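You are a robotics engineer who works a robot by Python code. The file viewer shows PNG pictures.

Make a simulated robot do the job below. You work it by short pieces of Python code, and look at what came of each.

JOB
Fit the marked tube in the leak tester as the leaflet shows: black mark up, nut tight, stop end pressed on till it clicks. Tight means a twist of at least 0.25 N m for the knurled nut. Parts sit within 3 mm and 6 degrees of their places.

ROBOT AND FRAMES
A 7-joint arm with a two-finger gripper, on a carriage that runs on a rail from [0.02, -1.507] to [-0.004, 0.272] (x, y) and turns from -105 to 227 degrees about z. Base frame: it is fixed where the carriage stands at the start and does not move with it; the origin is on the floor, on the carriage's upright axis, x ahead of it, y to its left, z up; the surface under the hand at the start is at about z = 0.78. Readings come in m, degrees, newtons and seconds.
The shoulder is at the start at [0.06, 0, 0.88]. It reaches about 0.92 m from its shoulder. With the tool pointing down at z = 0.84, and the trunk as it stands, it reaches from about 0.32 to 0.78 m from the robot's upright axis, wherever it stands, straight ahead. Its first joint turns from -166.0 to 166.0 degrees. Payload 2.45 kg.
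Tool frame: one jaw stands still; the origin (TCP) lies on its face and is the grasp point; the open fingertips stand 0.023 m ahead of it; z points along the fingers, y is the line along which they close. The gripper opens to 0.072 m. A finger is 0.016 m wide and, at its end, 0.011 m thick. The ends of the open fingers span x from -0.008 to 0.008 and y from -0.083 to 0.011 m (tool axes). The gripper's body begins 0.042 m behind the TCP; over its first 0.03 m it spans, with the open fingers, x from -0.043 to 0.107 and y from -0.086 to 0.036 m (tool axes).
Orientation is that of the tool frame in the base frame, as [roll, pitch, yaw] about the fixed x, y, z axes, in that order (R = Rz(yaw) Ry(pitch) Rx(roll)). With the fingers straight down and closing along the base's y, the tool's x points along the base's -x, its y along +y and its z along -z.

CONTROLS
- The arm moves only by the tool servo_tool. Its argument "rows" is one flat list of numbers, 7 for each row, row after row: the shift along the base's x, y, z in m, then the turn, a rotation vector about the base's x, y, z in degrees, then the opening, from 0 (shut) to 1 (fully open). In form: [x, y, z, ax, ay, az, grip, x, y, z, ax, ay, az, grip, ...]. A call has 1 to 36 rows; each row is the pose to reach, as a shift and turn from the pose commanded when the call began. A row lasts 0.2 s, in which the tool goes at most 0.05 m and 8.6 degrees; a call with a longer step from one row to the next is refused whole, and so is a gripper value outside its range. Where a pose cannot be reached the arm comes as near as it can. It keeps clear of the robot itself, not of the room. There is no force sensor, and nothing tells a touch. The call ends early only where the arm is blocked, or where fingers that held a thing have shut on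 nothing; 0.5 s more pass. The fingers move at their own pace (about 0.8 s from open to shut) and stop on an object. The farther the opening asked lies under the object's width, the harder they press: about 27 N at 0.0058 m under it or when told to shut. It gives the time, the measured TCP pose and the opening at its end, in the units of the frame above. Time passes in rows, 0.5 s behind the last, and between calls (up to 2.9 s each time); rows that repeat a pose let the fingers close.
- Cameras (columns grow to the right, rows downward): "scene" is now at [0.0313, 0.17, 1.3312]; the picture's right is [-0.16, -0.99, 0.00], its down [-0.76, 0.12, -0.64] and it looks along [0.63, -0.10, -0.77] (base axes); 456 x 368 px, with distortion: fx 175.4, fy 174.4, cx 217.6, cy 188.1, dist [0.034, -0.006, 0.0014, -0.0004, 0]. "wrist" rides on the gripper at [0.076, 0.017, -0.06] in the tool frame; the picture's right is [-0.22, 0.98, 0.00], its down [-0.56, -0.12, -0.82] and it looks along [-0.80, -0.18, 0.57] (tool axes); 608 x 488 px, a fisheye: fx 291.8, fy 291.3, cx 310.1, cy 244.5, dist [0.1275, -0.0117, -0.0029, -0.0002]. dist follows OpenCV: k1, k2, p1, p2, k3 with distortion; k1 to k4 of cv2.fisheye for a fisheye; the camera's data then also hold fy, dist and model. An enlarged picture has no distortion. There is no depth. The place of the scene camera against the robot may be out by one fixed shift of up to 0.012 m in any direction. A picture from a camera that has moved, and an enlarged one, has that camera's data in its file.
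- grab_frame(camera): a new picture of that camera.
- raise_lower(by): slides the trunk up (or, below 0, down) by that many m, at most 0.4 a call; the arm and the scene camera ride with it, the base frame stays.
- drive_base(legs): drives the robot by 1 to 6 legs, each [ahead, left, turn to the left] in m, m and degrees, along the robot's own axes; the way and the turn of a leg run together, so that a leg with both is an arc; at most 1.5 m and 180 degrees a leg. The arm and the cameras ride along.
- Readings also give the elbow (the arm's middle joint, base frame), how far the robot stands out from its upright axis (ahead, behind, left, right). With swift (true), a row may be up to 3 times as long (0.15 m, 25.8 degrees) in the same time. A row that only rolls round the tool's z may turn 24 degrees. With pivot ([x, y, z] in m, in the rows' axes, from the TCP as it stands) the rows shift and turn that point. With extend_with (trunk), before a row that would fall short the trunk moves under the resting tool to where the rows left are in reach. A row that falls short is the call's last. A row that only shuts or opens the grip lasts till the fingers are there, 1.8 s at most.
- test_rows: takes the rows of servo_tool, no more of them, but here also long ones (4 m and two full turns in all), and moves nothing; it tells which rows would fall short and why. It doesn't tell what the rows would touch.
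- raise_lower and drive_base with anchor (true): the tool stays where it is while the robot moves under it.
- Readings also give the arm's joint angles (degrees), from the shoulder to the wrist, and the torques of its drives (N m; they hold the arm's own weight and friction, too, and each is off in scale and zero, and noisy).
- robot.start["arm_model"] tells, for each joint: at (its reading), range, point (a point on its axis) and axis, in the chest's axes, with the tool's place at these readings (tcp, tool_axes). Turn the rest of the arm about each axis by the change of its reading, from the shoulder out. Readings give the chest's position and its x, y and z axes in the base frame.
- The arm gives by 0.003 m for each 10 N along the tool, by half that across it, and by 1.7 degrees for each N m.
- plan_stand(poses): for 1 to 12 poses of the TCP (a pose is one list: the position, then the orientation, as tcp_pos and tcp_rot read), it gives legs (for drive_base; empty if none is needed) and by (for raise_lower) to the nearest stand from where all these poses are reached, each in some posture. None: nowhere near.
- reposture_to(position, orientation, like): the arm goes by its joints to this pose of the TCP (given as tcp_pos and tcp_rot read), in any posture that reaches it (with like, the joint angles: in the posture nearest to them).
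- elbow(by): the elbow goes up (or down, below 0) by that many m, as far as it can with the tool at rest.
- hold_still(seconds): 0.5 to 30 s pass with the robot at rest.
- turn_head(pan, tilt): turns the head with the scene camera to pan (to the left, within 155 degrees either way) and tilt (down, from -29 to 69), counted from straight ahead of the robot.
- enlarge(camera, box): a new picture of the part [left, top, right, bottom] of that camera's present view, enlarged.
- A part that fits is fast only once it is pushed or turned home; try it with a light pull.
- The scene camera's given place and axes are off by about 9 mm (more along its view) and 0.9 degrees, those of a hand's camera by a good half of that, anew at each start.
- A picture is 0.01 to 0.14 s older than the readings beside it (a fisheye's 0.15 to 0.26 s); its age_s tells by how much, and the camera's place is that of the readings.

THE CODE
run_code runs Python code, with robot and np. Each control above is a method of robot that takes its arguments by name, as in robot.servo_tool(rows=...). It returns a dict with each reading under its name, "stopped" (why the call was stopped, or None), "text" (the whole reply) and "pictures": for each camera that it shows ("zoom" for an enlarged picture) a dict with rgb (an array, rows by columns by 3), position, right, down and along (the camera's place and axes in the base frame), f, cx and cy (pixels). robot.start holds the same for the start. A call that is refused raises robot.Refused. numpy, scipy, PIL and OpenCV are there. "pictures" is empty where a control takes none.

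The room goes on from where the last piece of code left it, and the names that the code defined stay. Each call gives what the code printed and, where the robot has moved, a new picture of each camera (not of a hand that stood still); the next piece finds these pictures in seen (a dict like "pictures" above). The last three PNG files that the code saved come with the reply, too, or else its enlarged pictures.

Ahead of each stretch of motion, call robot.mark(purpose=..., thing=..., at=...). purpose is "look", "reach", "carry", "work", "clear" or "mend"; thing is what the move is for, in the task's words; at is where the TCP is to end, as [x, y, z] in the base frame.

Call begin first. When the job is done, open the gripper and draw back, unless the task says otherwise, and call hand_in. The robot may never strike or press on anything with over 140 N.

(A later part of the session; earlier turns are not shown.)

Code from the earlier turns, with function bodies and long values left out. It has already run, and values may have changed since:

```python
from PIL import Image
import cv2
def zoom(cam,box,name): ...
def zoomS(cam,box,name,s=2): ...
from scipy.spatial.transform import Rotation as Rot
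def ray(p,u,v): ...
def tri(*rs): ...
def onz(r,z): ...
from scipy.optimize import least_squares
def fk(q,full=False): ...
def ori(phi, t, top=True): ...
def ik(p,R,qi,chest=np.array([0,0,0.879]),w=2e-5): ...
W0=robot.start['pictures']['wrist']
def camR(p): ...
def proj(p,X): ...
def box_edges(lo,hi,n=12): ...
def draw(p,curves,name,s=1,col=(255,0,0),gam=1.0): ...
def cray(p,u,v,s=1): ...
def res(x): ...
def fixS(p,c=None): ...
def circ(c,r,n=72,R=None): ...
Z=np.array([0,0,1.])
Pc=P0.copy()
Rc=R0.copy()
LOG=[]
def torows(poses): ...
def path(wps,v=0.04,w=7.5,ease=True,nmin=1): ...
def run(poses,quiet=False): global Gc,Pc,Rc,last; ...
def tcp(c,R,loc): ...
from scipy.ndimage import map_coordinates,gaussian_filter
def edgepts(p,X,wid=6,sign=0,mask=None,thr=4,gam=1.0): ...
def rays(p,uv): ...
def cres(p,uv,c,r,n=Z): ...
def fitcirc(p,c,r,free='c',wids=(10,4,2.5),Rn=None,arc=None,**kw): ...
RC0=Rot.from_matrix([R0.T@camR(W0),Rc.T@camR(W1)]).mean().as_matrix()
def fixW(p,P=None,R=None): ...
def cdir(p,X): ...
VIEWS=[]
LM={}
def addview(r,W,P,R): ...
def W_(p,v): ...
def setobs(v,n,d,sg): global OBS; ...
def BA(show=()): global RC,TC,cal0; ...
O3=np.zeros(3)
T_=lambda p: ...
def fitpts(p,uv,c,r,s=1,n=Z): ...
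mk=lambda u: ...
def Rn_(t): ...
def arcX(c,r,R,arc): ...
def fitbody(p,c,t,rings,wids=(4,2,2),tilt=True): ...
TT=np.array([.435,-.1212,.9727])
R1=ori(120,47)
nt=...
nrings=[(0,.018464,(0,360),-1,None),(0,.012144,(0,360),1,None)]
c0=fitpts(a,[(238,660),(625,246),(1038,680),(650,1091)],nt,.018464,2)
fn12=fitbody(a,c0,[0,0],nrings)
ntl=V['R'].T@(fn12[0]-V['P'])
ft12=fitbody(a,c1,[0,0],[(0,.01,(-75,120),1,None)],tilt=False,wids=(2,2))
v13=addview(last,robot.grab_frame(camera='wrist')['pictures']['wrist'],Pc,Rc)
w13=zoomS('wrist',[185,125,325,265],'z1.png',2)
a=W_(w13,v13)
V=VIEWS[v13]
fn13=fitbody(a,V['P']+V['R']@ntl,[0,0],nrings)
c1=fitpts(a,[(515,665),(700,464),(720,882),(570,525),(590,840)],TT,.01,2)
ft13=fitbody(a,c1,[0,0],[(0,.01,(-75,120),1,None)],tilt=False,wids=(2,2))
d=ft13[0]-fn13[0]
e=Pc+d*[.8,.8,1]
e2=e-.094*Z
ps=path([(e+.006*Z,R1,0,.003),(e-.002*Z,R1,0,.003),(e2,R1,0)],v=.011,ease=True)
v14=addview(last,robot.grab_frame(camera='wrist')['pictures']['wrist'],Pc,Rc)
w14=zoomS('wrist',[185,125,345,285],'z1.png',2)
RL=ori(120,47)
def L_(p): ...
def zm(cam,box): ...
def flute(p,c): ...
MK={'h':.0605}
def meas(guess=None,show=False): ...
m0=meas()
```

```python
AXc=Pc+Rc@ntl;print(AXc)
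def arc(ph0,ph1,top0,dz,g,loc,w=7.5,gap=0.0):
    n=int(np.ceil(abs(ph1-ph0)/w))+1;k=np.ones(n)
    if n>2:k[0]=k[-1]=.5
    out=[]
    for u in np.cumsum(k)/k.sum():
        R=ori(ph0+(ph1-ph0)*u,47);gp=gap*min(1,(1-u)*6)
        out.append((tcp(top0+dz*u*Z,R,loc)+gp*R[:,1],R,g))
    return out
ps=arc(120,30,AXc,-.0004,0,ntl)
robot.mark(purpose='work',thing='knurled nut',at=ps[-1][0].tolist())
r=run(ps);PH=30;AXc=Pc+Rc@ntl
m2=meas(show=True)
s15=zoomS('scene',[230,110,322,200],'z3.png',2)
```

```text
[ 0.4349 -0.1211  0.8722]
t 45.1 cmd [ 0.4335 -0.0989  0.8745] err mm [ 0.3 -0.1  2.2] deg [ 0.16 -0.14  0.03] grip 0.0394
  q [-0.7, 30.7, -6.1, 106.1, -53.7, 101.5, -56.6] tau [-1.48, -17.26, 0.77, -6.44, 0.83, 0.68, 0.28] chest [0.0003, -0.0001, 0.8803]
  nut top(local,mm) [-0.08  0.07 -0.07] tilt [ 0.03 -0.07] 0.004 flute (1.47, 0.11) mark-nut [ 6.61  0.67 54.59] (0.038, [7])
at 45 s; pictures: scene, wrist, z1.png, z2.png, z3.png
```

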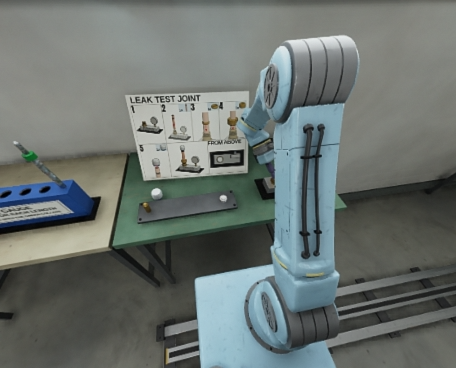

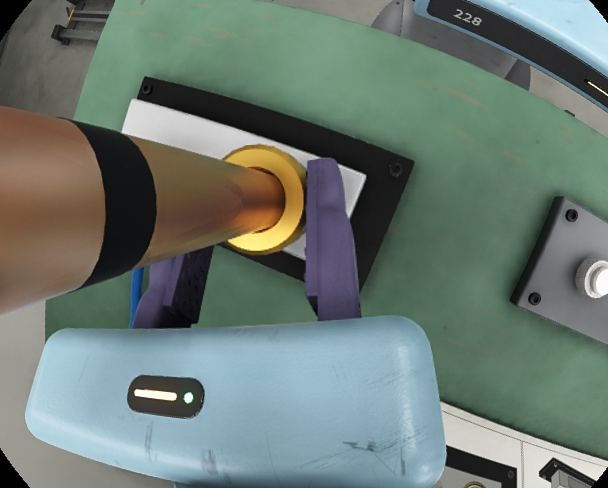

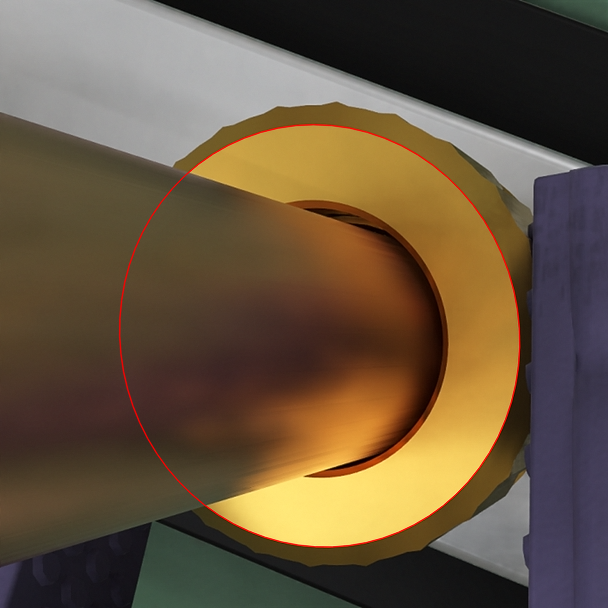

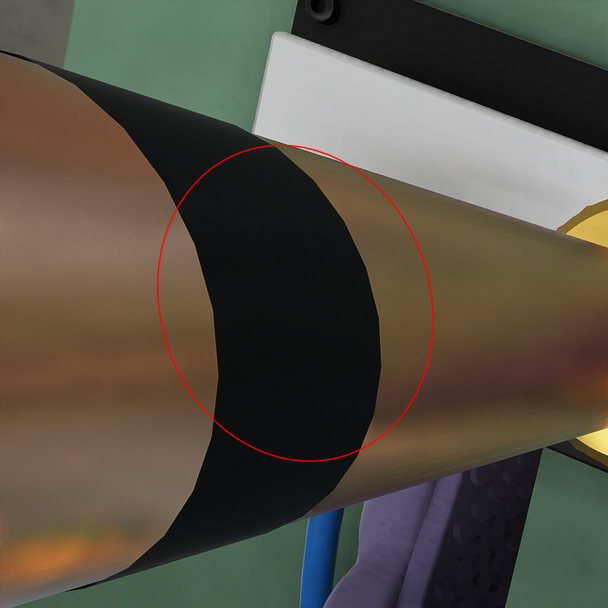

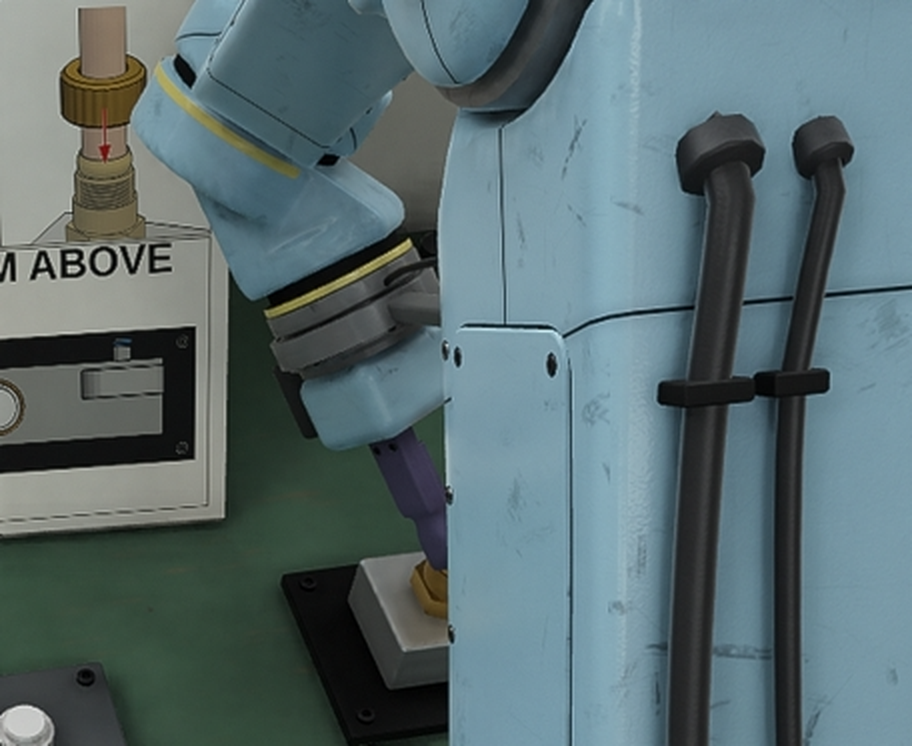

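```python
def markfit(m,c):
    im=m['rgb'].astype(float);R_=gaussian_filter(im[...,0],1);uv=[]
    for v in range(200,470,6):
        dk=(R_[v]<42);j=np.where(dk[20:520])[0]+20
        if len(j)<30:continue
        runs=np.split(j,np.where(np.diff(j)>1)[0]+1);b=max(runs,key=len);uv.append((b[-1]+.5,v))
    uv=np.array(uv)
    c=least_squares(lambda x:1000*cres(m,uv,x,.0111),c,loss='cauchy',f_scale=.2,x_scale=1e-3).x
    return fitbody(m,c,[0,0],[(0,.0111,(145,270),1,None),(.008,.0111,(145,270),-1,None)],tilt=False,wids=(8,4,3))
def meas(guess=None,show=False):
    p=L_(zm('wrist',[185,125,325,265]));m=L_(zm('wrist',[60,110,240,290]))
    c=RL@ntl if guess is None else guess
    f=fitbody(p,c,[0,0],[(0,.018464,(95,325),-1,lambda u:u[0]<522),(0,.012144,(115,305),1,None)],wids=(12,6),tilt=False)
    f=fitbody(p,f[0],[0,0],[(0,.018464,(95,325),-1,lambda u:u[0]<522),(0,.012144,(115,305),1,None)],wids=(4,2,2))
    ph=flute(p,f[0]);k=markfit(m,f[0]+.066*Z)
    print('  nut top(local,mm)',(1000*(f[0]-RL@ntl)).round(2),'tilt',np.degrees(f[1]).round(2),f[2],'flute',ph,'mark-nut',(1000*(k[0]-f[0])).round(2),k[2:])
    if show: draw(p,[circ(f[0],.018464,R=Rn_(f[1]))],'z1.png',1);draw(m,[circ(k[0],.0111),circ(k[0]+.008*Z,.0111)],'z2.png',1)
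    return f,ph,k,p
m2=meas(show=True)
```

```text
nut top(local,mm) [-0.08  0.07 -0.07] tilt [ 0.04 -0.08] 0.004 flute (1.46, 0.11) mark-nut [ 0.31  0.36 67.63] (0.016, [62, 0])
at 45 s; pictures: z1.png, z2.png
```

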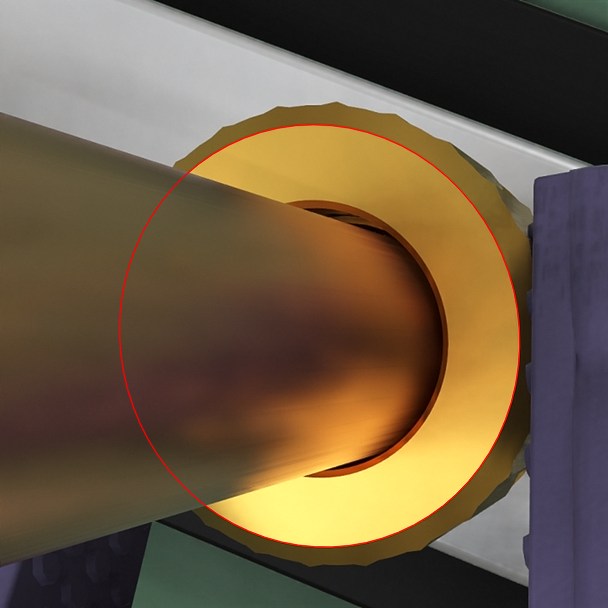

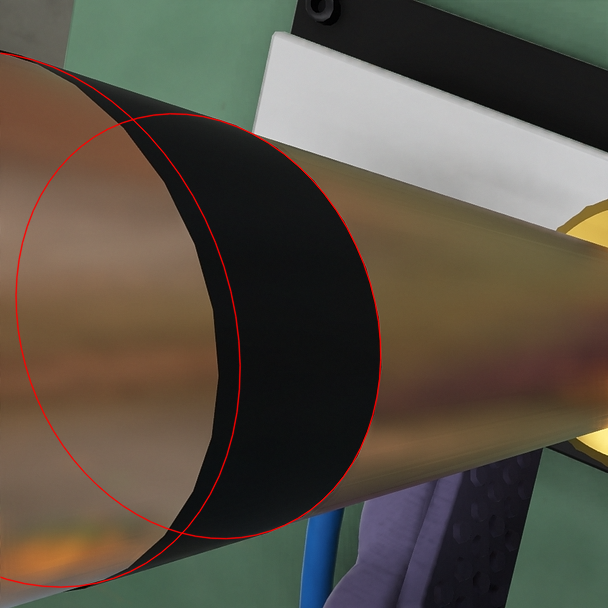

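```python
v15=addview(last,seen['wrist'],Pc,Rc)
Wf=W_(seen['wrist'],v15)
def patches(v,nms,W,name,half=22):
    Wf=W_(W,v);ims=[];ps={}
    for n in nms:
        u=proj(Wf,LM[n])[0];bx=[max(0,u[0]-half),max(0,u[1]-half),min(608,u[0]+half),min(488,u[1]+half)]
        p=zm('wrist',[int(b) for b in bx]);ps[n]=p
        im=(255*(p['rgb']/255.)**.55).astype(np.uint8).copy();q=proj(W_(p,v),LM[n])[0]
        cv2.drawMarker(im,tuple(np.round(q).astype(int).tolist()),(255,0,0),cv2.MARKER_CROSS,20,2);ims.append(cv2.resize(im,(304,304),interpolation=cv2.INTER_AREA));print(n,q/2)
    Image.fromarray(np.hstack(ims)).save(name);return ps
pp=patches(v15,['tNL','tNR','sFR','sNR'],seen['wrist'],'z1.png',30)
```

```text
view 14 read [ 0.3 -0.1  2.2] [ 0.16 -0.14  0.03] cam [ 0.8 -1.5  1. ] [ 0.12 -0.03  0.08] fk [0.7 0.2 2.1] [ 0.09 -0.12  0.04]
tNL [150.5417 159.1318]
tNR [166.4859 165.3724]
sFR [138.7437 145.5123]
sNR [140.6862 160.0214]
at 45 s; pictures: z1.png
```

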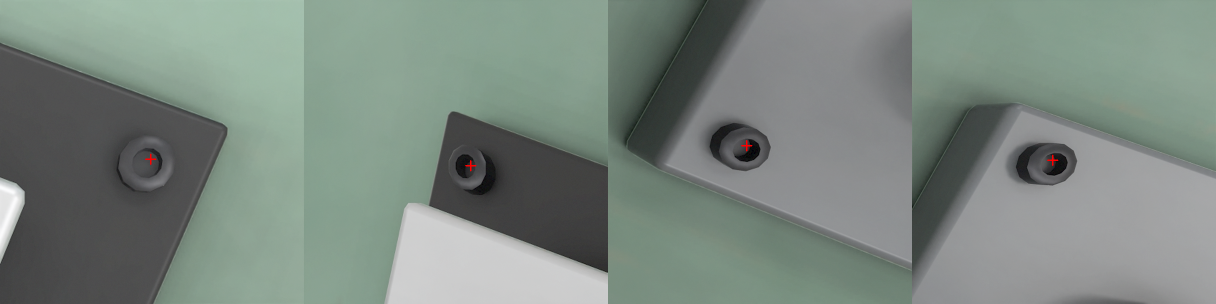

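```python
for n,uv in dict(tNL=(147,161),tNR=(467-304,165),sFR=(746-608,150),sNR=(1053-912,164)).items(): setobs(v15,n,cray(pp[n],*uv,.5),.001)
setobs(v14,'tFL',cray(w14,328,937,2),.001)
Wraw=dict(W0);setobs(v14,'tNR',cray(W0,431,28.5),.002)
BA(('sock',))
for v,m in ((v14,m0),(v15,m2)):
    V=VIEWS[v];print('nut top',V['P']+V['R']@RL.T@m[0][0],'mark',V['P']+V['R']@RL.T@m[2][0])
```

```text
cost 29.6 TC [ 0.0744  0.0163 -0.0639] [0.0004 0.0002 0.0004] rc [ 0.26  0.23 -0.29] [0.09 0.08 0.07] scene [ 0.0144  0.0005 -0.017 ] [-0.87  0.85  0.05] [0.0003 0.0006] {'tubeo': np.float64(0.011), 'tubei': np.float64(0.01), 'socki': np.float64(0.01213)}
big []
 v 0 [-0.1  0.4  0.5] [-0.    0.08  0.07]
 v 1 [-0.1  0.8 -0.7] [ 0.17  0.14 -0.09]
 v 2 [-0.3  0.1  0.6] [ 0.11  0.13 -0.12]
 v 3 [ 0.4 -1.2 -0.5] [ 0.14  0.2  -0.09]
 v 4 [ 0.3 -0.4  0.9] [ 0.15  0.15 -0.1 ]
 v 5 [-0.2 -0.8  0.9] [ 0.06 -0.18  0.06]
 v 6 [ 0.5 -0.3  1.2] [ 0.03 -0.16  0.  ]
 v 7 [-0.1 -0.7  1.2] [ 0.01 -0.05  0.04]
 v 8 [-0.1  0.3  0.5] [-0.01 -0.09 -0.02]
 v 9 [ 0.2 -0.9  0.3] [ 0.   -0.07 -0.05]
 v 10 [ 0.5 -1.2  0.3] [-0.04  0.14 -0.07]
 v 11 [ 0.2 -1.  -0.7] [0.03 0.01 0.2 ]
 v 12 [0.7 0.5 0.2] [-0.01  0.01  0.19]
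 v 13 [-0.6 -0.5  0.4] [-0.02  0.09  0.22]
 v 14 [ 0.1 -0.3  0.6] [ 0.09 -0.07  0.1 ]
sock [ 0.435  -0.1213  0.8546]
nut top [ 0.4345 -0.122   0.8781] mark [ 0.4351 -0.1218  0.9404]
nut top [ 0.4351 -0.1214  0.8723] mark [ 0.4353 -0.1218  0.9399]
at 45 s; pictures: none, as the robot has not moved
```

```python
def regrip(ph0,top):
    global PH
    ps=[(Pc+.0008*Rc[:,1],Rc,.046),(Pc+.003*Rc[:,1],Rc,.050)]
    back=arc(PH,ph0,top,0,.050,ntl,w=8.3,gap=.0035)
    back[-1]=(back[-1][0]+.0006*back[-1][1][:,1],back[-1][1],.047)
    ps+=back+[(back[-1][0],back[-1][1],0.0)]
    robot.mark(purpose='reach',thing='knurled nut',at=ps[-1][0].tolist())
    r=run(ps);PH=ph0;return r
def turn(ph1,top,dz):
    global PH
    ps=arc(PH,ph1,top,dz,0,ntl,w=8)
    robot.mark(purpose='work',thing='knurled nut',at=ps[-1][0].tolist())
    r=run(ps);PH=ph1;return r
top=np.array([.4349,-.1211,.8716])
regrip(124,top);m3=meas()
turn(26,top,-.0007);m4=meas(show=True)
```

```text
t 49.6 cmd [ 0.4123 -0.1243  0.8743] err mm [-0.   0.5  1.4] deg [-0.2  -0.06  0.03] grip 0.0395
  q [-0.6, 9.4, -3.8, 145.0, -110.9, 41.7, -46.1] tau [-0.08, -11.17, -0.14, -6.06, -0.08, 0.46, 0.37] chest [0.0004, 0.0001, 0.8802]
  nut top(local,mm) [-0.02  0.07  1.18] tilt [ 0.34 -0.01] 0.004 flute (-2.31, 0.13) mark-nut [ 0.56 -0.6  67.57] (0.017, [63, 0])
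t 52.7 cmd [ 0.4351 -0.0988  0.8736] err mm [0.1 0.5 1.6] deg [0.24 0.12 0.11] grip 0.0389
  q [-1.0, 31.7, -8.0, 104.8, -51.7, 103.0, -56.7] tau [-0.68, -19.56, -0.5, -6.3, 0.26, 1.14, 0.28] chest [0.0005, -0.0001, 0.8803]
  nut top(local,mm) [ 0.02 -0.16  1.15] tilt [ 0.22 -0.23] 0.004 flute (-1.69, 0.12) mark-nut [ 0.14  0.16 67.89] (0.016, [63, 0])
at 53 s; pictures: scene, wrist, z1.png, z2.png
```

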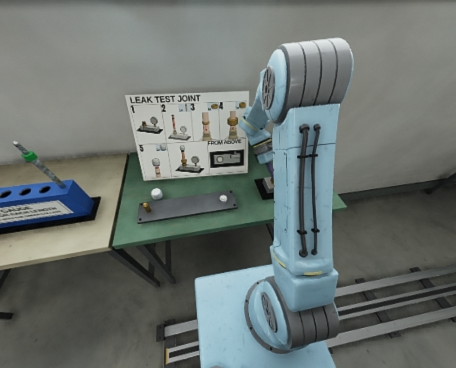

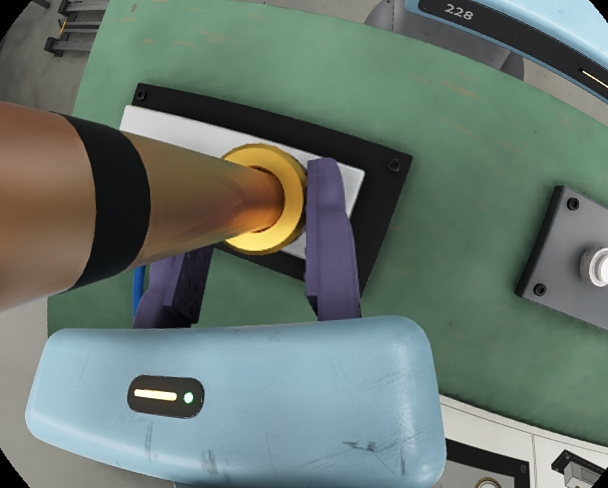

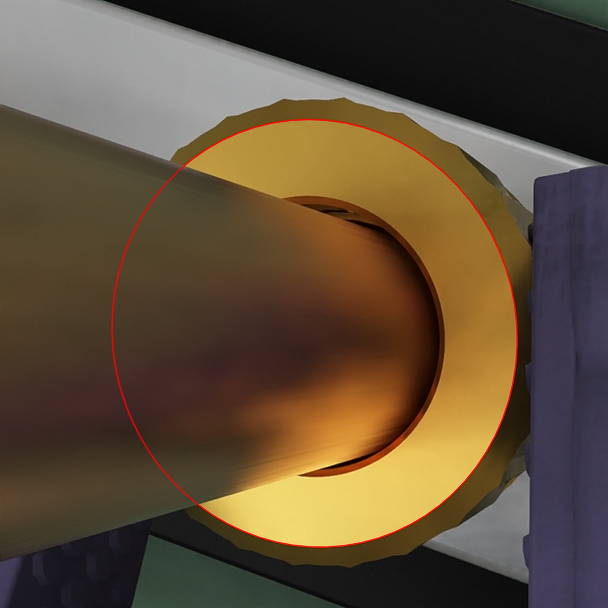

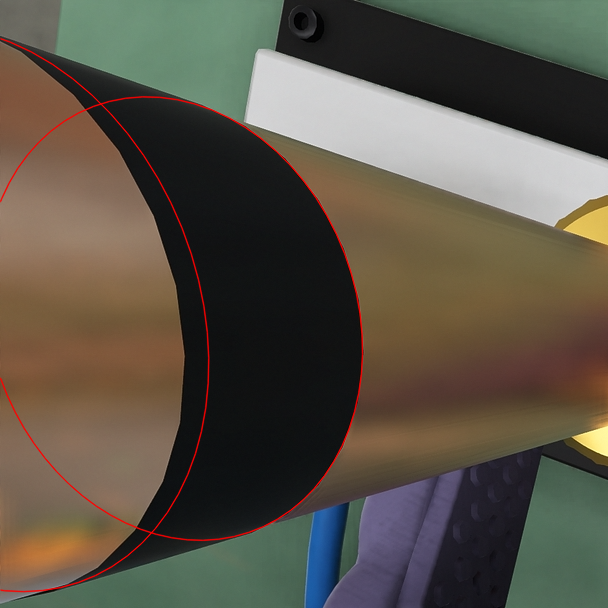

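```python
def wrap(a): return (a+7.5)%15-7.5
prev=m4;top=top-.0002*Z;HIST=[]
for i in range(3):
    regrip(124,top);ma=meas()
    turn(26,top,-.0006);mb=meas(show=True);top=top-.0004*Z
    adv=1000*((mb[2][0]-mb[0][0])[2]-(prev[2][0]-prev[0][0])[2]);sl=wrap(mb[1][0]-ma[1][0]);prev=mb;HIST.append((ma,mb))
    print('== stroke',i+3,'advance',round(adv,2),'slip',round(sl,2))
    if abs(sl)>1.5 or adv<.2:break
```

```text
t 57.3 cmd [ 0.4123 -0.1243  0.8741] err mm [ 0.1 -0.2  1. ] deg [0.08 0.06 0.2 ] grip 0.0401
  q [-1.9, 9.3, -5.4, 145.0, -110.4, 41.0, -46.5] tau [-0.37, -10.9, 0.22, -6.08, -0.23, 0.46, 0.18] chest [0.0004, 0.0001, 0.8802]
  nut top(local,mm) [0.17 0.11 0.51] tilt [ 0.04 -0.12] 0.005 flute (-5.67, 0.12) mark-nut [ 0.32 -0.27 67.99] (0.018, [63, 0])
t 60.5 cmd [ 0.4351 -0.0988  0.8735] err mm [0.4 0.  1.2] deg [ 0.14  0.18 -0.02] grip 0.0401
  q [-0.7, 31.7, -7.6, 104.6, -51.9, 103.4, -56.5] tau [-1.09, -19.35, 0.32, -7.0, 0.41, 0.9, 0.19] chest [0.0004, -0.0001, 0.8799]
  nut top(local,mm) [ 0.26 -0.03  0.47] tilt [ 0.21 -0.17] 0.005 flute (-5.33, 0.1) mark-nut [ 0.21  0.16 68.33] (0.017, [63, 0])
== stroke 3 advance 0.44 slip 0.34
t 65.3 cmd [ 0.4123 -0.1243  0.8737] err mm [-0.1  0.6  1. ] deg [-0.07  0.28 -0.39] grip 0.0401
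  q [-1.7, 9.5, -4.8, 144.8, -109.8, 41.6, -46.8] tau [-1.21, -10.87, 0.97, -6.39, -0.36, 0.1, 0.17] chest [0.0004, -0.0, 0.8798]
  nut top(local,mm) [0.16 0.28 0.93] tilt [ 0.15 -0.24] 0.005 flute (7.07, 0.11) mark-nut [ 0.22 -0.47 68.3 ] (0.017, [63, 0])
t 68.4 cmd [ 0.4351 -0.0988  0.8731] err mm [-0.  -0.5  0.9] deg [0.18 0.09 0.08] grip 0.0401
  q [-1.7, 31.7, -8.8, 104.8, -51.4, 102.9, -56.9] tau [-2.26, -20.82, 0.12, -7.92, 0.0, 0.95, 0.35] chest [0.0005, -0.0002, 0.8798]
  nut top(local,mm) [0.26 0.18 0.92] tilt [ 0.43 -0.09] 0.005 flute (7.37, 0.1) mark-nut [ 0.32 -0.05 68.65] (0.018, [63, 0])
== stroke 4 advance 0.32 slip 0.3
t 73.0 cmd [ 0.4123 -0.1243  0.8733] err mm [-0.1 -0.9  1.2] deg [ 0.24 -0.   -0.05] grip 0.0402
  q [-2.7, 9.4, -6.2, 145.0, -110.6, 40.9, -45.8] tau [-0.42, -11.03, 0.13, -7.45, -0.52, 0.45, 0.18] chest [0.0003, 0.0001, 0.8798]
  nut top(local,mm) [0.48 0.2  0.3 ] tilt [-0.01  0.09] 0.005 flute (3.37, 0.11) mark-nut [ 0.55 -0.23 68.82] (0.018, [63, 0])
t 76.1 cmd [ 0.4351 -0.0988  0.8727] err mm [-0.1  0.8  1.7] deg [ 0.11 -0.06  0.03] grip 0.0402
  q [-1.3, 31.6, -8.2, 104.9, -51.6, 102.7, -56.3] tau [-0.36, -20.01, -0.5, -6.13, 0.13, 0.82, 0.26] chest [0.0005, -0.0, 0.8801]
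  nut top(local,mm) [0.5  0.11 0.28] tilt [0.03 0.03] 0.005 flute (3.54, 0.1) mark-nut [ 0.4   0.38 69.17] (0.017, [63, 0])
== stroke 5 advance 0.52 slip 0.17
at 76 s; pictures: scene, wrist, z1.png, z2.png
```

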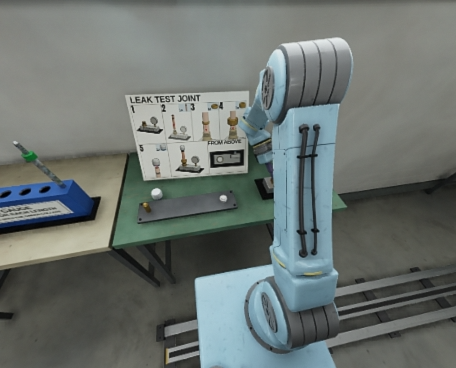

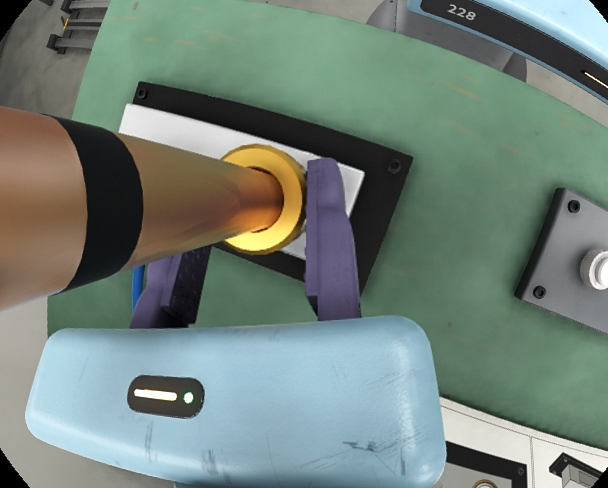

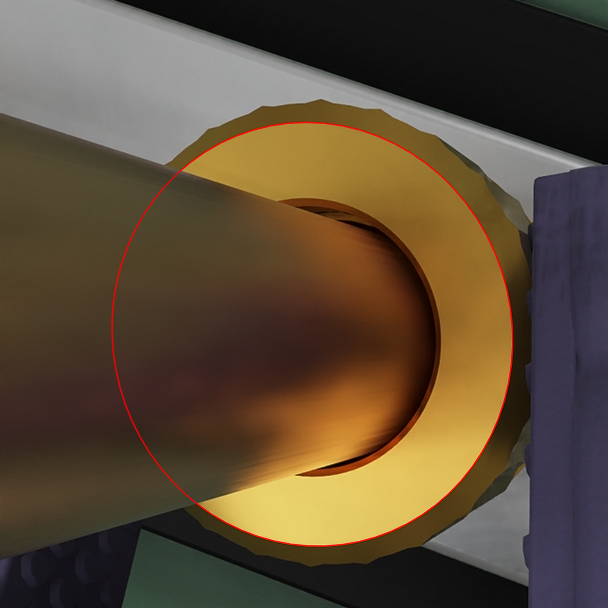

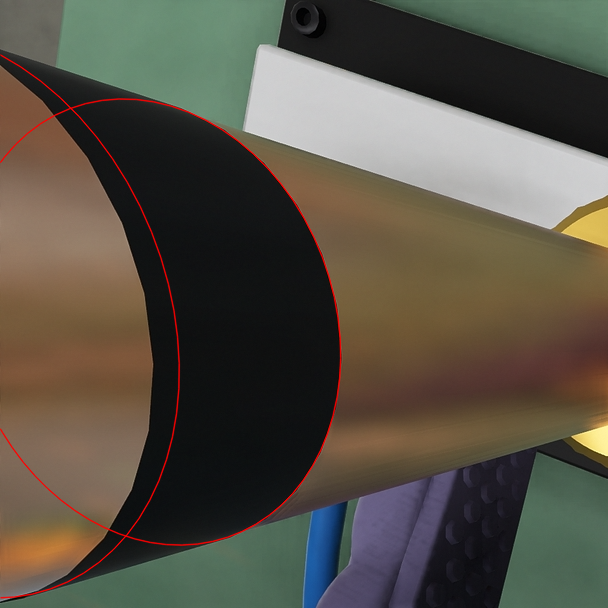

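```python
for i in range(4):
    regrip(124,top);ma=meas()
    turn(26,top,-.0006);mb=meas(show=True);top=top-.0004*Z
    adv=1000*((mb[2][0]-mb[0][0])[2]-(prev[2][0]-prev[0][0])[2]);sl=wrap(mb[1][0]-ma[1][0]);prev=mb;HIST.append((ma,mb))
    lag=np.degrees(Rot.from_matrix(Rot.from_euler('xyz',last['tcp_rot'],degrees=True).as_matrix()@Rc.T).as_rotvec())[2]
    print('== stroke',len(HIST)+2,'advance',round(adv,2),'slip',round(sl,2),'lag',round(lag,2))
    if abs(sl)>1.5 or adv<.2 or lag>.45 or last['stopped']:break
```

```text
t 80.5 cmd [ 0.4123 -0.1243  0.8729] err mm [0.3 0.3 0.1] deg [0.17 0.11 0.2 ] grip 0.0402
  q [-2.2, 9.4, -5.7, 145.1, -110.8, 40.9, -45.8] tau [-0.24, -10.59, -0.02, -6.01, -0.26, 0.53, 0.17] chest [0.0004, 0.0001, 0.8801]
  nut top(local,mm) [0.6  0.01 0.75] tilt [-0.03 -0.1 ] 0.004 flute (-2.88, 0.12) mark-nut [ 0.35 -0.23 69.18] (0.017, [63, 0])
t 83.7 cmd [ 0.4351 -0.0988  0.8723] err mm [ 1.2 -0.6  0.4] deg [ 0.11 -0.06  0.03] grip 0.0402
  q [-2.2, 31.9, -9.5, 104.8, -50.9, 102.5, -56.9] tau [-1.23, -19.12, 0.14, -6.87, 0.28, 0.89, 0.18] chest [0.0004, -0.0001, 0.8801]
  nut top(local,mm) [ 0.62 -0.08  0.74] tilt [ 0.16 -0.12] 0.005 flute (-2.93, 0.12) mark-nut [ 0.22  0.26 69.53] (0.018, [63, 0])
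== stroke 6 advance 0.36 slip -0.05 lag 0.03
t 88.1 cmd [ 0.4123 -0.1243  0.8725] err mm [-0.4  0.8  0.2] deg [-0.25 -0.17  0.  ] grip 0.0402
  q [-3.6, 9.8, -7.0, 145.3, -111.6, 41.1, -44.7] tau [0.16, -10.94, -0.19, -5.89, -0.02, 0.51, 0.1] chest [0.0004, 0.0001, 0.8801]
  nut top(local,mm) [ 0.46 -0.28  1.43] tilt [0.2  0.12] 0.005 flute (5.09, 0.12) mark-nut [ 0.64 -0.53 69.57] (0.015, [63, 0])
t 91.3 cmd [ 0.4351 -0.0988  0.8719] err mm [0.4 0.2 2. ] deg [ 0.25  0.12 -0.29] grip 0.0402
  q [-2.9, 32.1, -10.6, 104.7, -50.3, 102.4, -57.4] tau [-0.43, -19.54, -0.79, -6.0, 0.0, 0.81, 0.31] chest [0.0005, -0.0, 0.8802]
  nut top(local,mm) [ 0.47 -0.36  1.32] tilt [ 0.26 -0.23] 0.004 flute (5.14, 0.1) mark-nut [ 0.13  0.13 69.87] (0.017, [63, 0])
== stroke 7 advance 0.34 slip 0.05 lag -0.29
t 95.6 cmd [ 0.4123 -0.1243  0.8721] err mm [-1.2 -0.3  0.9] deg [-0.04 -0.11 -0.13] grip 0.0397
  q [-4.7, 9.7, -8.2, 145.2, -111.3, 40.9, -44.7] tau [0.12, -10.89, -0.13, -5.79, -0.32, 0.54, 0.31] chest [0.0004, 0.0001, 0.8801]
  nut top(local,mm) [ 0.41 -0.48  0.57] tilt [0.12 0.16] 0.004 flute (-2.74, 0.12) mark-nut [ 0.69 -0.47 70.02] (0.015, [63, 0])
t 98.8 cmd [ 0.4351 -0.0988  0.8715] err mm [ 0.3 -0.9  0.9] deg [ 0.27 -0.09  0.18] grip 0.0393
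  q [-3.7, 32.1, -11.6, 104.7, -50.1, 102.0, -57.7] tau [0.11, -18.92, -1.04, -6.66, -0.31, 0.59, 0.15] chest [0.0004, 0.0001, 0.8801]
  nut top(local,mm) [ 0.43 -0.81  0.48] tilt [ 0.17 -0.17] 0.004 flute (-1.83, 0.12) mark-nut [ 0.19  0.28 70.33] (0.017, [63, 0])
== stroke 8 advance 0.46 slip 0.91 lag 0.18
t 103.4 cmd [ 0.4123 -0.1243  0.8717] err mm [-1.1  0.2  1.1] deg [ 0.25  0.17 -0.1 ] grip 0.0404
  q [-5.5, 9.7, -9.3, 145.1, -110.7, 40.2, -45.1] tau [-0.16, -11.04, 0.07, -6.01, -0.18, 0.72, 0.18] chest [0.0004, 0.0001, 0.8801]
  nut top(local,mm) [ 0.53 -0.1   0.79] tilt [-0.13 -0.13] 0.004 flute (5.35, 0.12) mark-nut [ 0.31 -0.09 70.42] (0.018, [63, 0])
t 106.6 cmd [ 0.4351 -0.0988  0.8711] err mm [0.1 0.3 0.9] deg [0.18 0.09 0.08] grip 0.0404
  q [-4.4, 32.3, -12.5, 104.8, -49.6, 101.8, -57.9] tau [-0.84, -18.94, -0.51, -6.55, 0.22, 0.86, 0.28] chest [0.0004, -0.0, 0.8801]
  nut top(local,mm) [ 0.6  -0.23  0.75] tilt [ 0.2  -0.11] 0.005 flute (5.63, 0.1) mark-nut [ 0.24  0.19 70.73] (0.018, [63, 0])
== stroke 9 advance 0.4 slip 0.28 lag 0.08
at 107 s; pictures: scene, wrist, z1.png, z2.png
```

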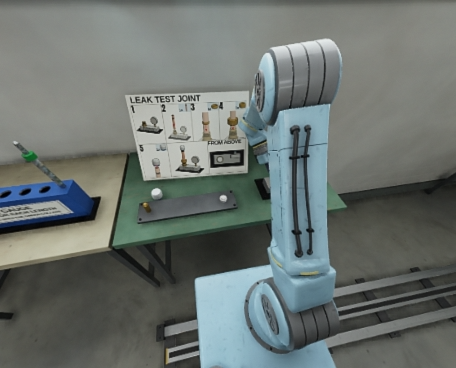

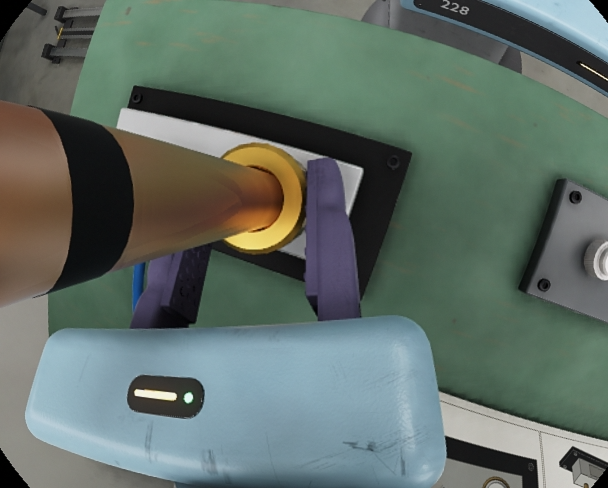

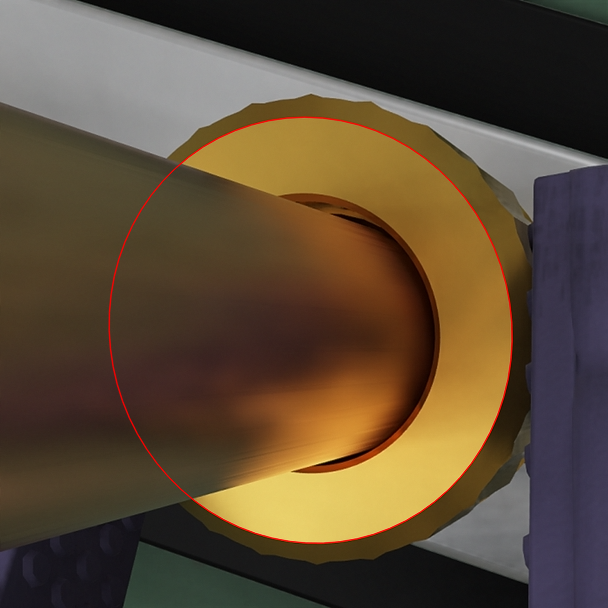

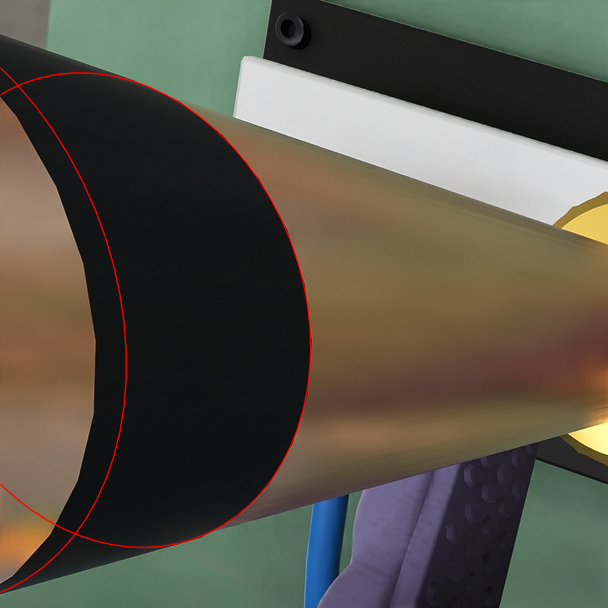

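```python
def strokes(n):
    global top,prev,ma,mb
    for i in range(n):
        regrip(124,top);ma=meas()
        turn(26,top,-.0006);mb=meas(show=True);top=top-.0004*Z
        adv=1000*((mb[2][0]-mb[0][0])[2]-(prev[2][0]-prev[0][0])[2]);sl=wrap(mb[1][0]-ma[1][0]);prev=mb;HIST.append((ma,mb))
        REF.append(zm('wrist',[380,0,608,330]))
        lag=np.degrees(Rot.from_matrix(Rot.from_euler('xyz',last['tcp_rot'],degrees=True).as_matrix()@Rc.T).as_rotvec())[2]
        print('== stroke',len(HIST)+2,'advance',round(adv,2),'slip',round(sl,2),'lag',round(lag,2))
        if abs(sl)>1.5 or adv<.2 or lag>.45 or last['stopped']:break
REF=[zm('wrist',[380,0,608,330])]
strokes(5)
```

```text
t 111.2 cmd [ 0.4123 -0.1243  0.8713] err mm [-1.3 -0.5  1. ] deg [-0.15  0.23  0.01] grip 0.0404
  q [-6.5, 9.9, -10.2, 145.2, -111.1, 40.4, -44.9] tau [-0.12, -11.1, -0.32, -5.83, -0.06, 0.51, 0.06] chest [0.0004, 0.0001, 0.8801]
  nut top(local,mm) [ 0.56 -0.05  0.78] tilt [ 0.27 -0.22] 0.004 flute (1.89, 0.12) mark-nut [ 0.28 -0.57 70.7 ] (0.017, [63, 0])
t 114.3 cmd [ 0.4351 -0.0988  0.8707] err mm [-0.7 -1.   1.6] deg [0.23 0.   0.08] grip 0.0404
  q [-4.8, 32.4, -13.2, 104.9, -49.3, 101.6, -58.2] tau [-1.09, -18.98, -0.43, -6.59, 0.02, 0.91, 0.1] chest [0.0005, -0.0001, 0.8802]
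  nut top(local,mm) [ 0.63 -0.11  0.8 ] tilt [ 0.24 -0.15] 0.005 flute (1.77, 0.11) mark-nut [ 0.22  0.12 71.06] (0.016, [63, 0])
== stroke 10 advance 0.32 slip -0.12 lag 0.08
t 118.9 cmd [ 0.4123 -0.1243  0.8709] err mm [-1.   0.1  0.9] deg [0.09 0.23 0.15] grip 0.0404
  q [-7.1, 9.9, -11.0, 145.1, -111.0, 39.8, -44.9] tau [-0.4, -10.96, 0.09, -7.43, -0.39, 0.5, 0.06] chest [0.0003, 0.0001, 0.8801]
  nut top(local,mm) [0.36 0.18 0.4 ] tilt [ 0.   -0.22] 0.004 flute (-5.05, 0.12) mark-nut [ 0.19 -0.26 71.15] (0.017, [63, 0])
t 122.0 cmd [ 0.4351 -0.0988  0.8703] err mm [ 0.2 -0.1  0.8] deg [0.1  0.27 0.08] grip 0.0404
  q [-5.3, 32.4, -13.8, 104.9, -49.1, 101.5, -58.4] tau [-0.75, -19.43, -0.71, -7.45, -0.14, 0.49, 0.23] chest [0.0003, -0.0001, 0.8801]
  nut top(local,mm) [0.44 0.08 0.42] tilt [ 0.3  -0.04] 0.004 flute (-4.81, 0.12) mark-nut [ 0.35  0.03 71.48] (0.017, [63, 0])
== stroke 11 advance 0.42 slip 0.24 lag 0.08
t 126.6 cmd [ 0.4123 -0.1243  0.8705] err mm [ 0.4 -0.3 -0. ] deg [-0.16  0.06  0.05] grip 0.0395
  q [-7.8, 10.1, -11.7, 145.3, -111.8, 40.1, -44.0] tau [-0.15, -10.94, -0.29, -5.7, -0.07, 0.55, 0.11] chest [0.0004, 0.0001, 0.8801]
  nut top(local,mm) [0.05 0.16 0.76] tilt [ 0.27 -0.04] 0.004 flute (4.02, 0.11) mark-nut [ 0.44 -0.6  71.52] (0.017, [63, 0])
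t 129.9 cmd [ 0.4351 -0.0988  0.8699] err mm [0.7 0.5 1.4] deg [ 0.11 -0.06  1.03] grip 0.0407
  q [-6.0, 32.4, -14.3, 105.2, -49.0, 100.6, -58.4] tau [0.79, -19.01, -1.86, -6.68, 0.04, 0.87, 0.51] chest [0.0004, 0.0001, 0.8801]
  nut top(local,mm) [ 1.14 -0.71  0.67] tilt [0.03 0.05] 0.004 flute (3.11, 0.1) mark-nut [ 0.4   0.38 71.77] (0.018, [63, 0])
== stroke 12 advance 0.29 slip -0.91 lag 1.03
at 130 s; pictures: scene, wrist, z1.png, z2.png
```

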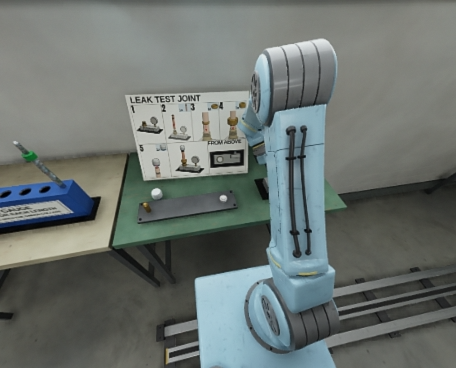

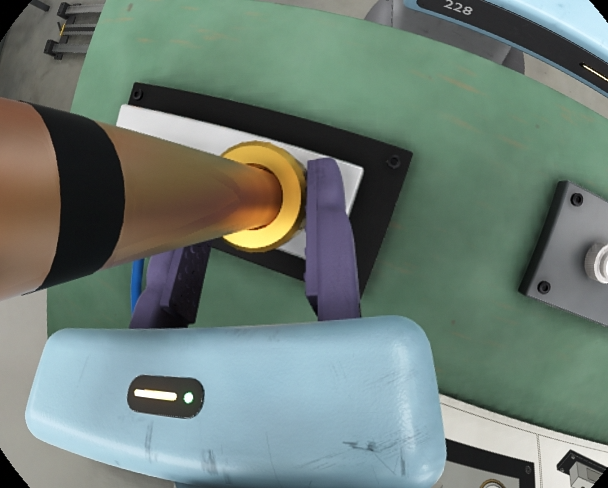

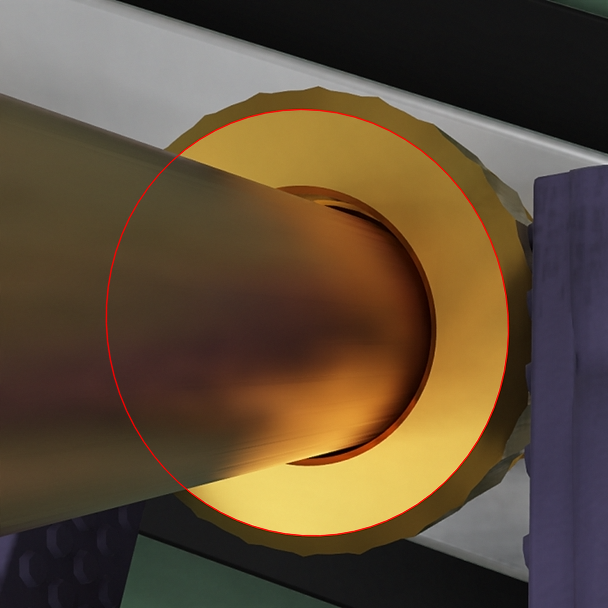

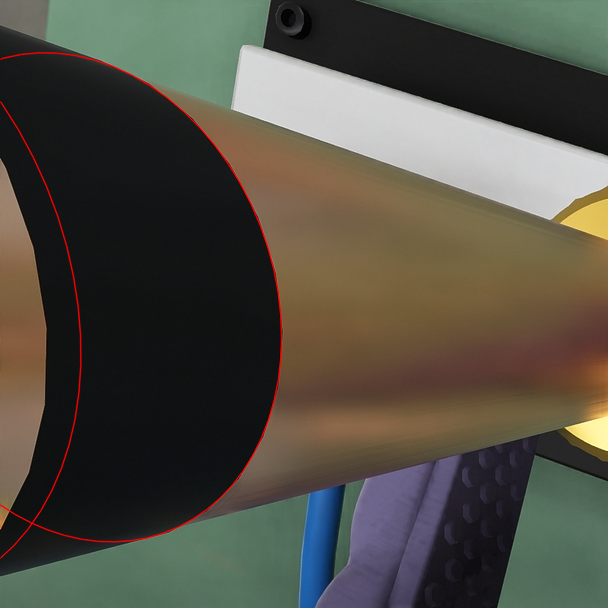

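```python
def topview(p,P,R,z=.7905):
    q=fixW(p,P,R);xs=np.arange(.35,.45,.0002);ys=np.arange(-.10,.075,.0002)
    X,Y=np.meshgrid(xs,ys,indexing='ij');uv=proj(q,np.c_[X.ravel(),Y.ravel(),np.full(X.size,z)]).astype(np.float32)
    g=cv2.cvtColor(p['rgb'],cv2.COLOR_RGB2GRAY)
    return cv2.remap(g,uv[:,0].reshape(X.shape),uv[:,1].reshape(X.shape),cv2.INTER_CUBIC).astype(np.float32)
ims=[topview(p,Pc+.0004*(len(REF)-1-i)*Z,Rc) for i,p in enumerate(REF)]
for im in ims[1:]:
    M=np.eye(2,3,dtype=np.float32);mask=cv2.erode(((im>0)&(ims[0]>0)).astype(np.uint8),np.ones((31,31),np.uint8))
    cc,M=cv2.findTransformECC(ims[0],im,M,cv2.MOTION_AFFINE,(3,200,1e-7),mask,5)
    ax=np.array([(-.1213+.10)/.0002,(.435-.35)/.0002,1])
    print(round(cc,4),'turn',np.degrees(np.arctan2(M[1,0],M[0,0])).round(2),np.degrees(np.arctan2(-M[0,1],M[1,1])).round(2),'shift at axis mm',((M@ax-ax[:2])*.2).round(2))
T=np.array([l['r']['joint torques'] for l in LOG if np.allclose(l['Rc'],Rc,atol=1e-6)])
print(T[:-1].mean(0),T[:-1].std(0),T[-1])
s16=zoomS('scene',[225,85,322,200],'z1.png',2)
```

```text
0.9962 turn 1.73 1.13 shift at axis mm [ 0.26 -0.15]
0.9958 turn 2.16 1.45 shift at axis mm [ 0.47 -0.12]
0.9977 turn 0.68 0.52 shift at axis mm [-0.26 -0.67]
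[ -0.862 -19.467  -0.39   -6.747   0.087   0.836   0.233] [0.6019 0.5558 0.4207 0.562  0.2049 0.1731 0.0735] [  0.79 -19.01  -1.86  -6.68   0.04   0.87   0.51]
at 130 s; pictures: z1.png
```

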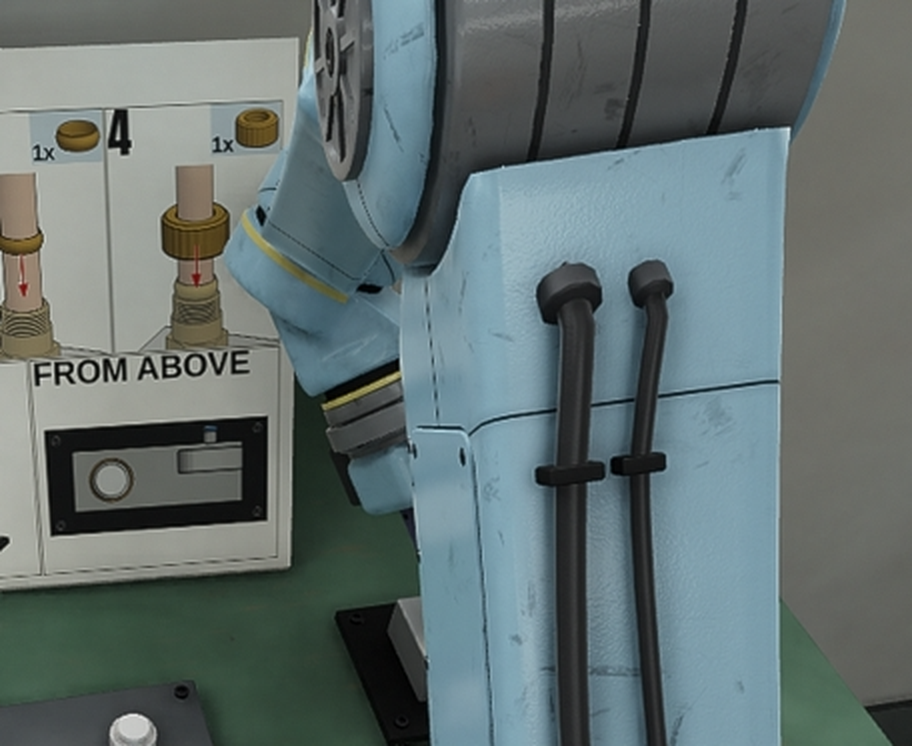

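```python
def patch(p,P,R,c,h=.007,st=.0001):
    q=fixW(p,P,R);g=np.arange(-h,h,st);X,Y=np.meshgrid(g,g,indexing='ij')
    uv=proj(q,c+np.c_[X.ravel(),Y.ravel(),0*X.ravel()]).astype(np.float32)
    return cv2.remap(cv2.cvtColor(p['rgb'],cv2.COLOR_RGB2GRAY).astype(np.float32),uv[:,0].reshape(X.shape),uv[:,1].reshape(X.shape),cv2.INTER_CUBIC)
nm=['tNL','sFR','sNR'];A0=np.array([LM[n][:2] for n in nm]);Ps=[Pc+.0004*(len(REF)-1-i)*Z for i in range(len(REF))]
for i in range(1,len(REF)):
    D=[]
    for n in nm:
        t=patch(REF[0],Ps[0],Rc,LM[n]);s_=patch(REF[i],Ps[i],Rc,LM[n],.013);m=cv2.matchTemplate(s_,t,cv2.TM_CCOEFF_NORMED)
        j=np.unravel_index(m.argmax(),m.shape);D.append((np.array(j)-60)*.0001)
    D=np.array(D);a_=A0-A0.mean(0);b_=a_+D-D.mean(0)
    print(i,(D*1000).round(1).tolist(),'hand lag deg',-np.degrees(np.arctan2(np.sum(a_[:,0]*b_[:,1]-a_[:,1]*b_[:,0]),np.sum(a_*b_))).round(2))
print(np.degrees(Rot.from_matrix(camR(seen['wrist'])@RC0.T@Rc.T).as_rotvec()),np.degrees(Rot.from_matrix(fk(np.array(last['joint angles']))[1]@Rc.T).as_rotvec()))
Image.fromarray(np.hstack([REF[0]['rgb'],REF[-1]['rgb']])).save('z1.png')
```

```text
1 [[1.7, 1.1], [5.0, -0.3], [5.1, 1.4]] hand lag deg 1.61
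2 [[2.3, 1.6], [6.0, -0.1], [6.0, 1.9]] hand lag deg 1.8
3 [[-0.1, 0.2], [1.3, -0.2], [1.3, 0.7]] hand lag deg 0.69
[ 0.046  -0.101   1.1536] [0.0573 0.0041 1.0441]
at 130 s; pictures: z1.png
```

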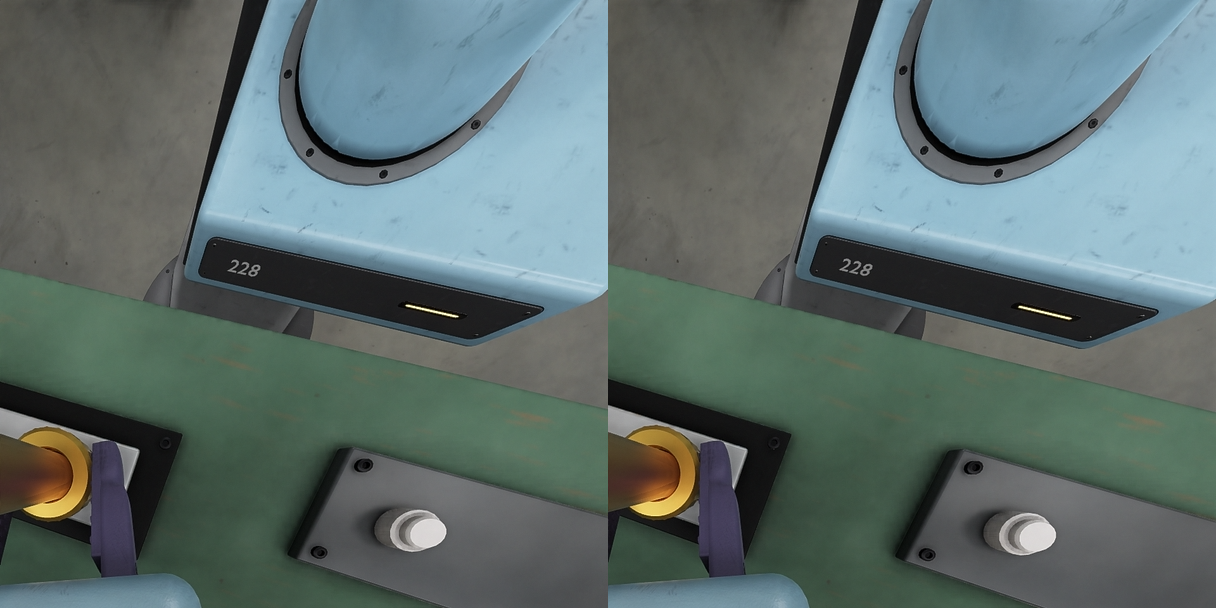

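```python
pn=zm('wrist',[380,0,608,330]);D=[]
for n in nm:
    t=patch(REF[0],Ps[0],Rc,LM[n]);s_=patch(pn,Pc,Rc,LM[n],.013);m=cv2.matchTemplate(s_,t,cv2.TM_CCOEFF_NORMED)
    j=np.unravel_index(m.argmax(),m.shape);D.append((np.array(j)-60)*.0001)
D=np.array(D);a_=A0-A0.mean(0);b_=a_+D-D.mean(0)
print((D*1000).round(1).tolist(),'hand lag deg',-np.degrees(np.arctan2(np.sum(a_[:,0]*b_[:,1]-a_[:,1]*b_[:,0]),np.sum(a_*b_))).round(2))
print(np.degrees(Rot.from_matrix(camR(pn)@camR(REF[0]).T).as_rotvec()))
m=meas()
p=zoomS('wrist',[225,155,300,245],'z1.png',2)
```

```text
[[-0.1, 0.2], [1.3, -0.2], [1.3, 0.7]] hand lag deg 0.69
[-0.1421 -0.2178  0.9466]
  nut top(local,mm) [ 1.14 -0.71  0.67] tilt [0.05 0.04] 0.004 flute (3.15, 0.1) mark-nut [ 0.4   0.38 71.76] (0.018, [63, 0])
at 130 s; pictures: z1.png
```

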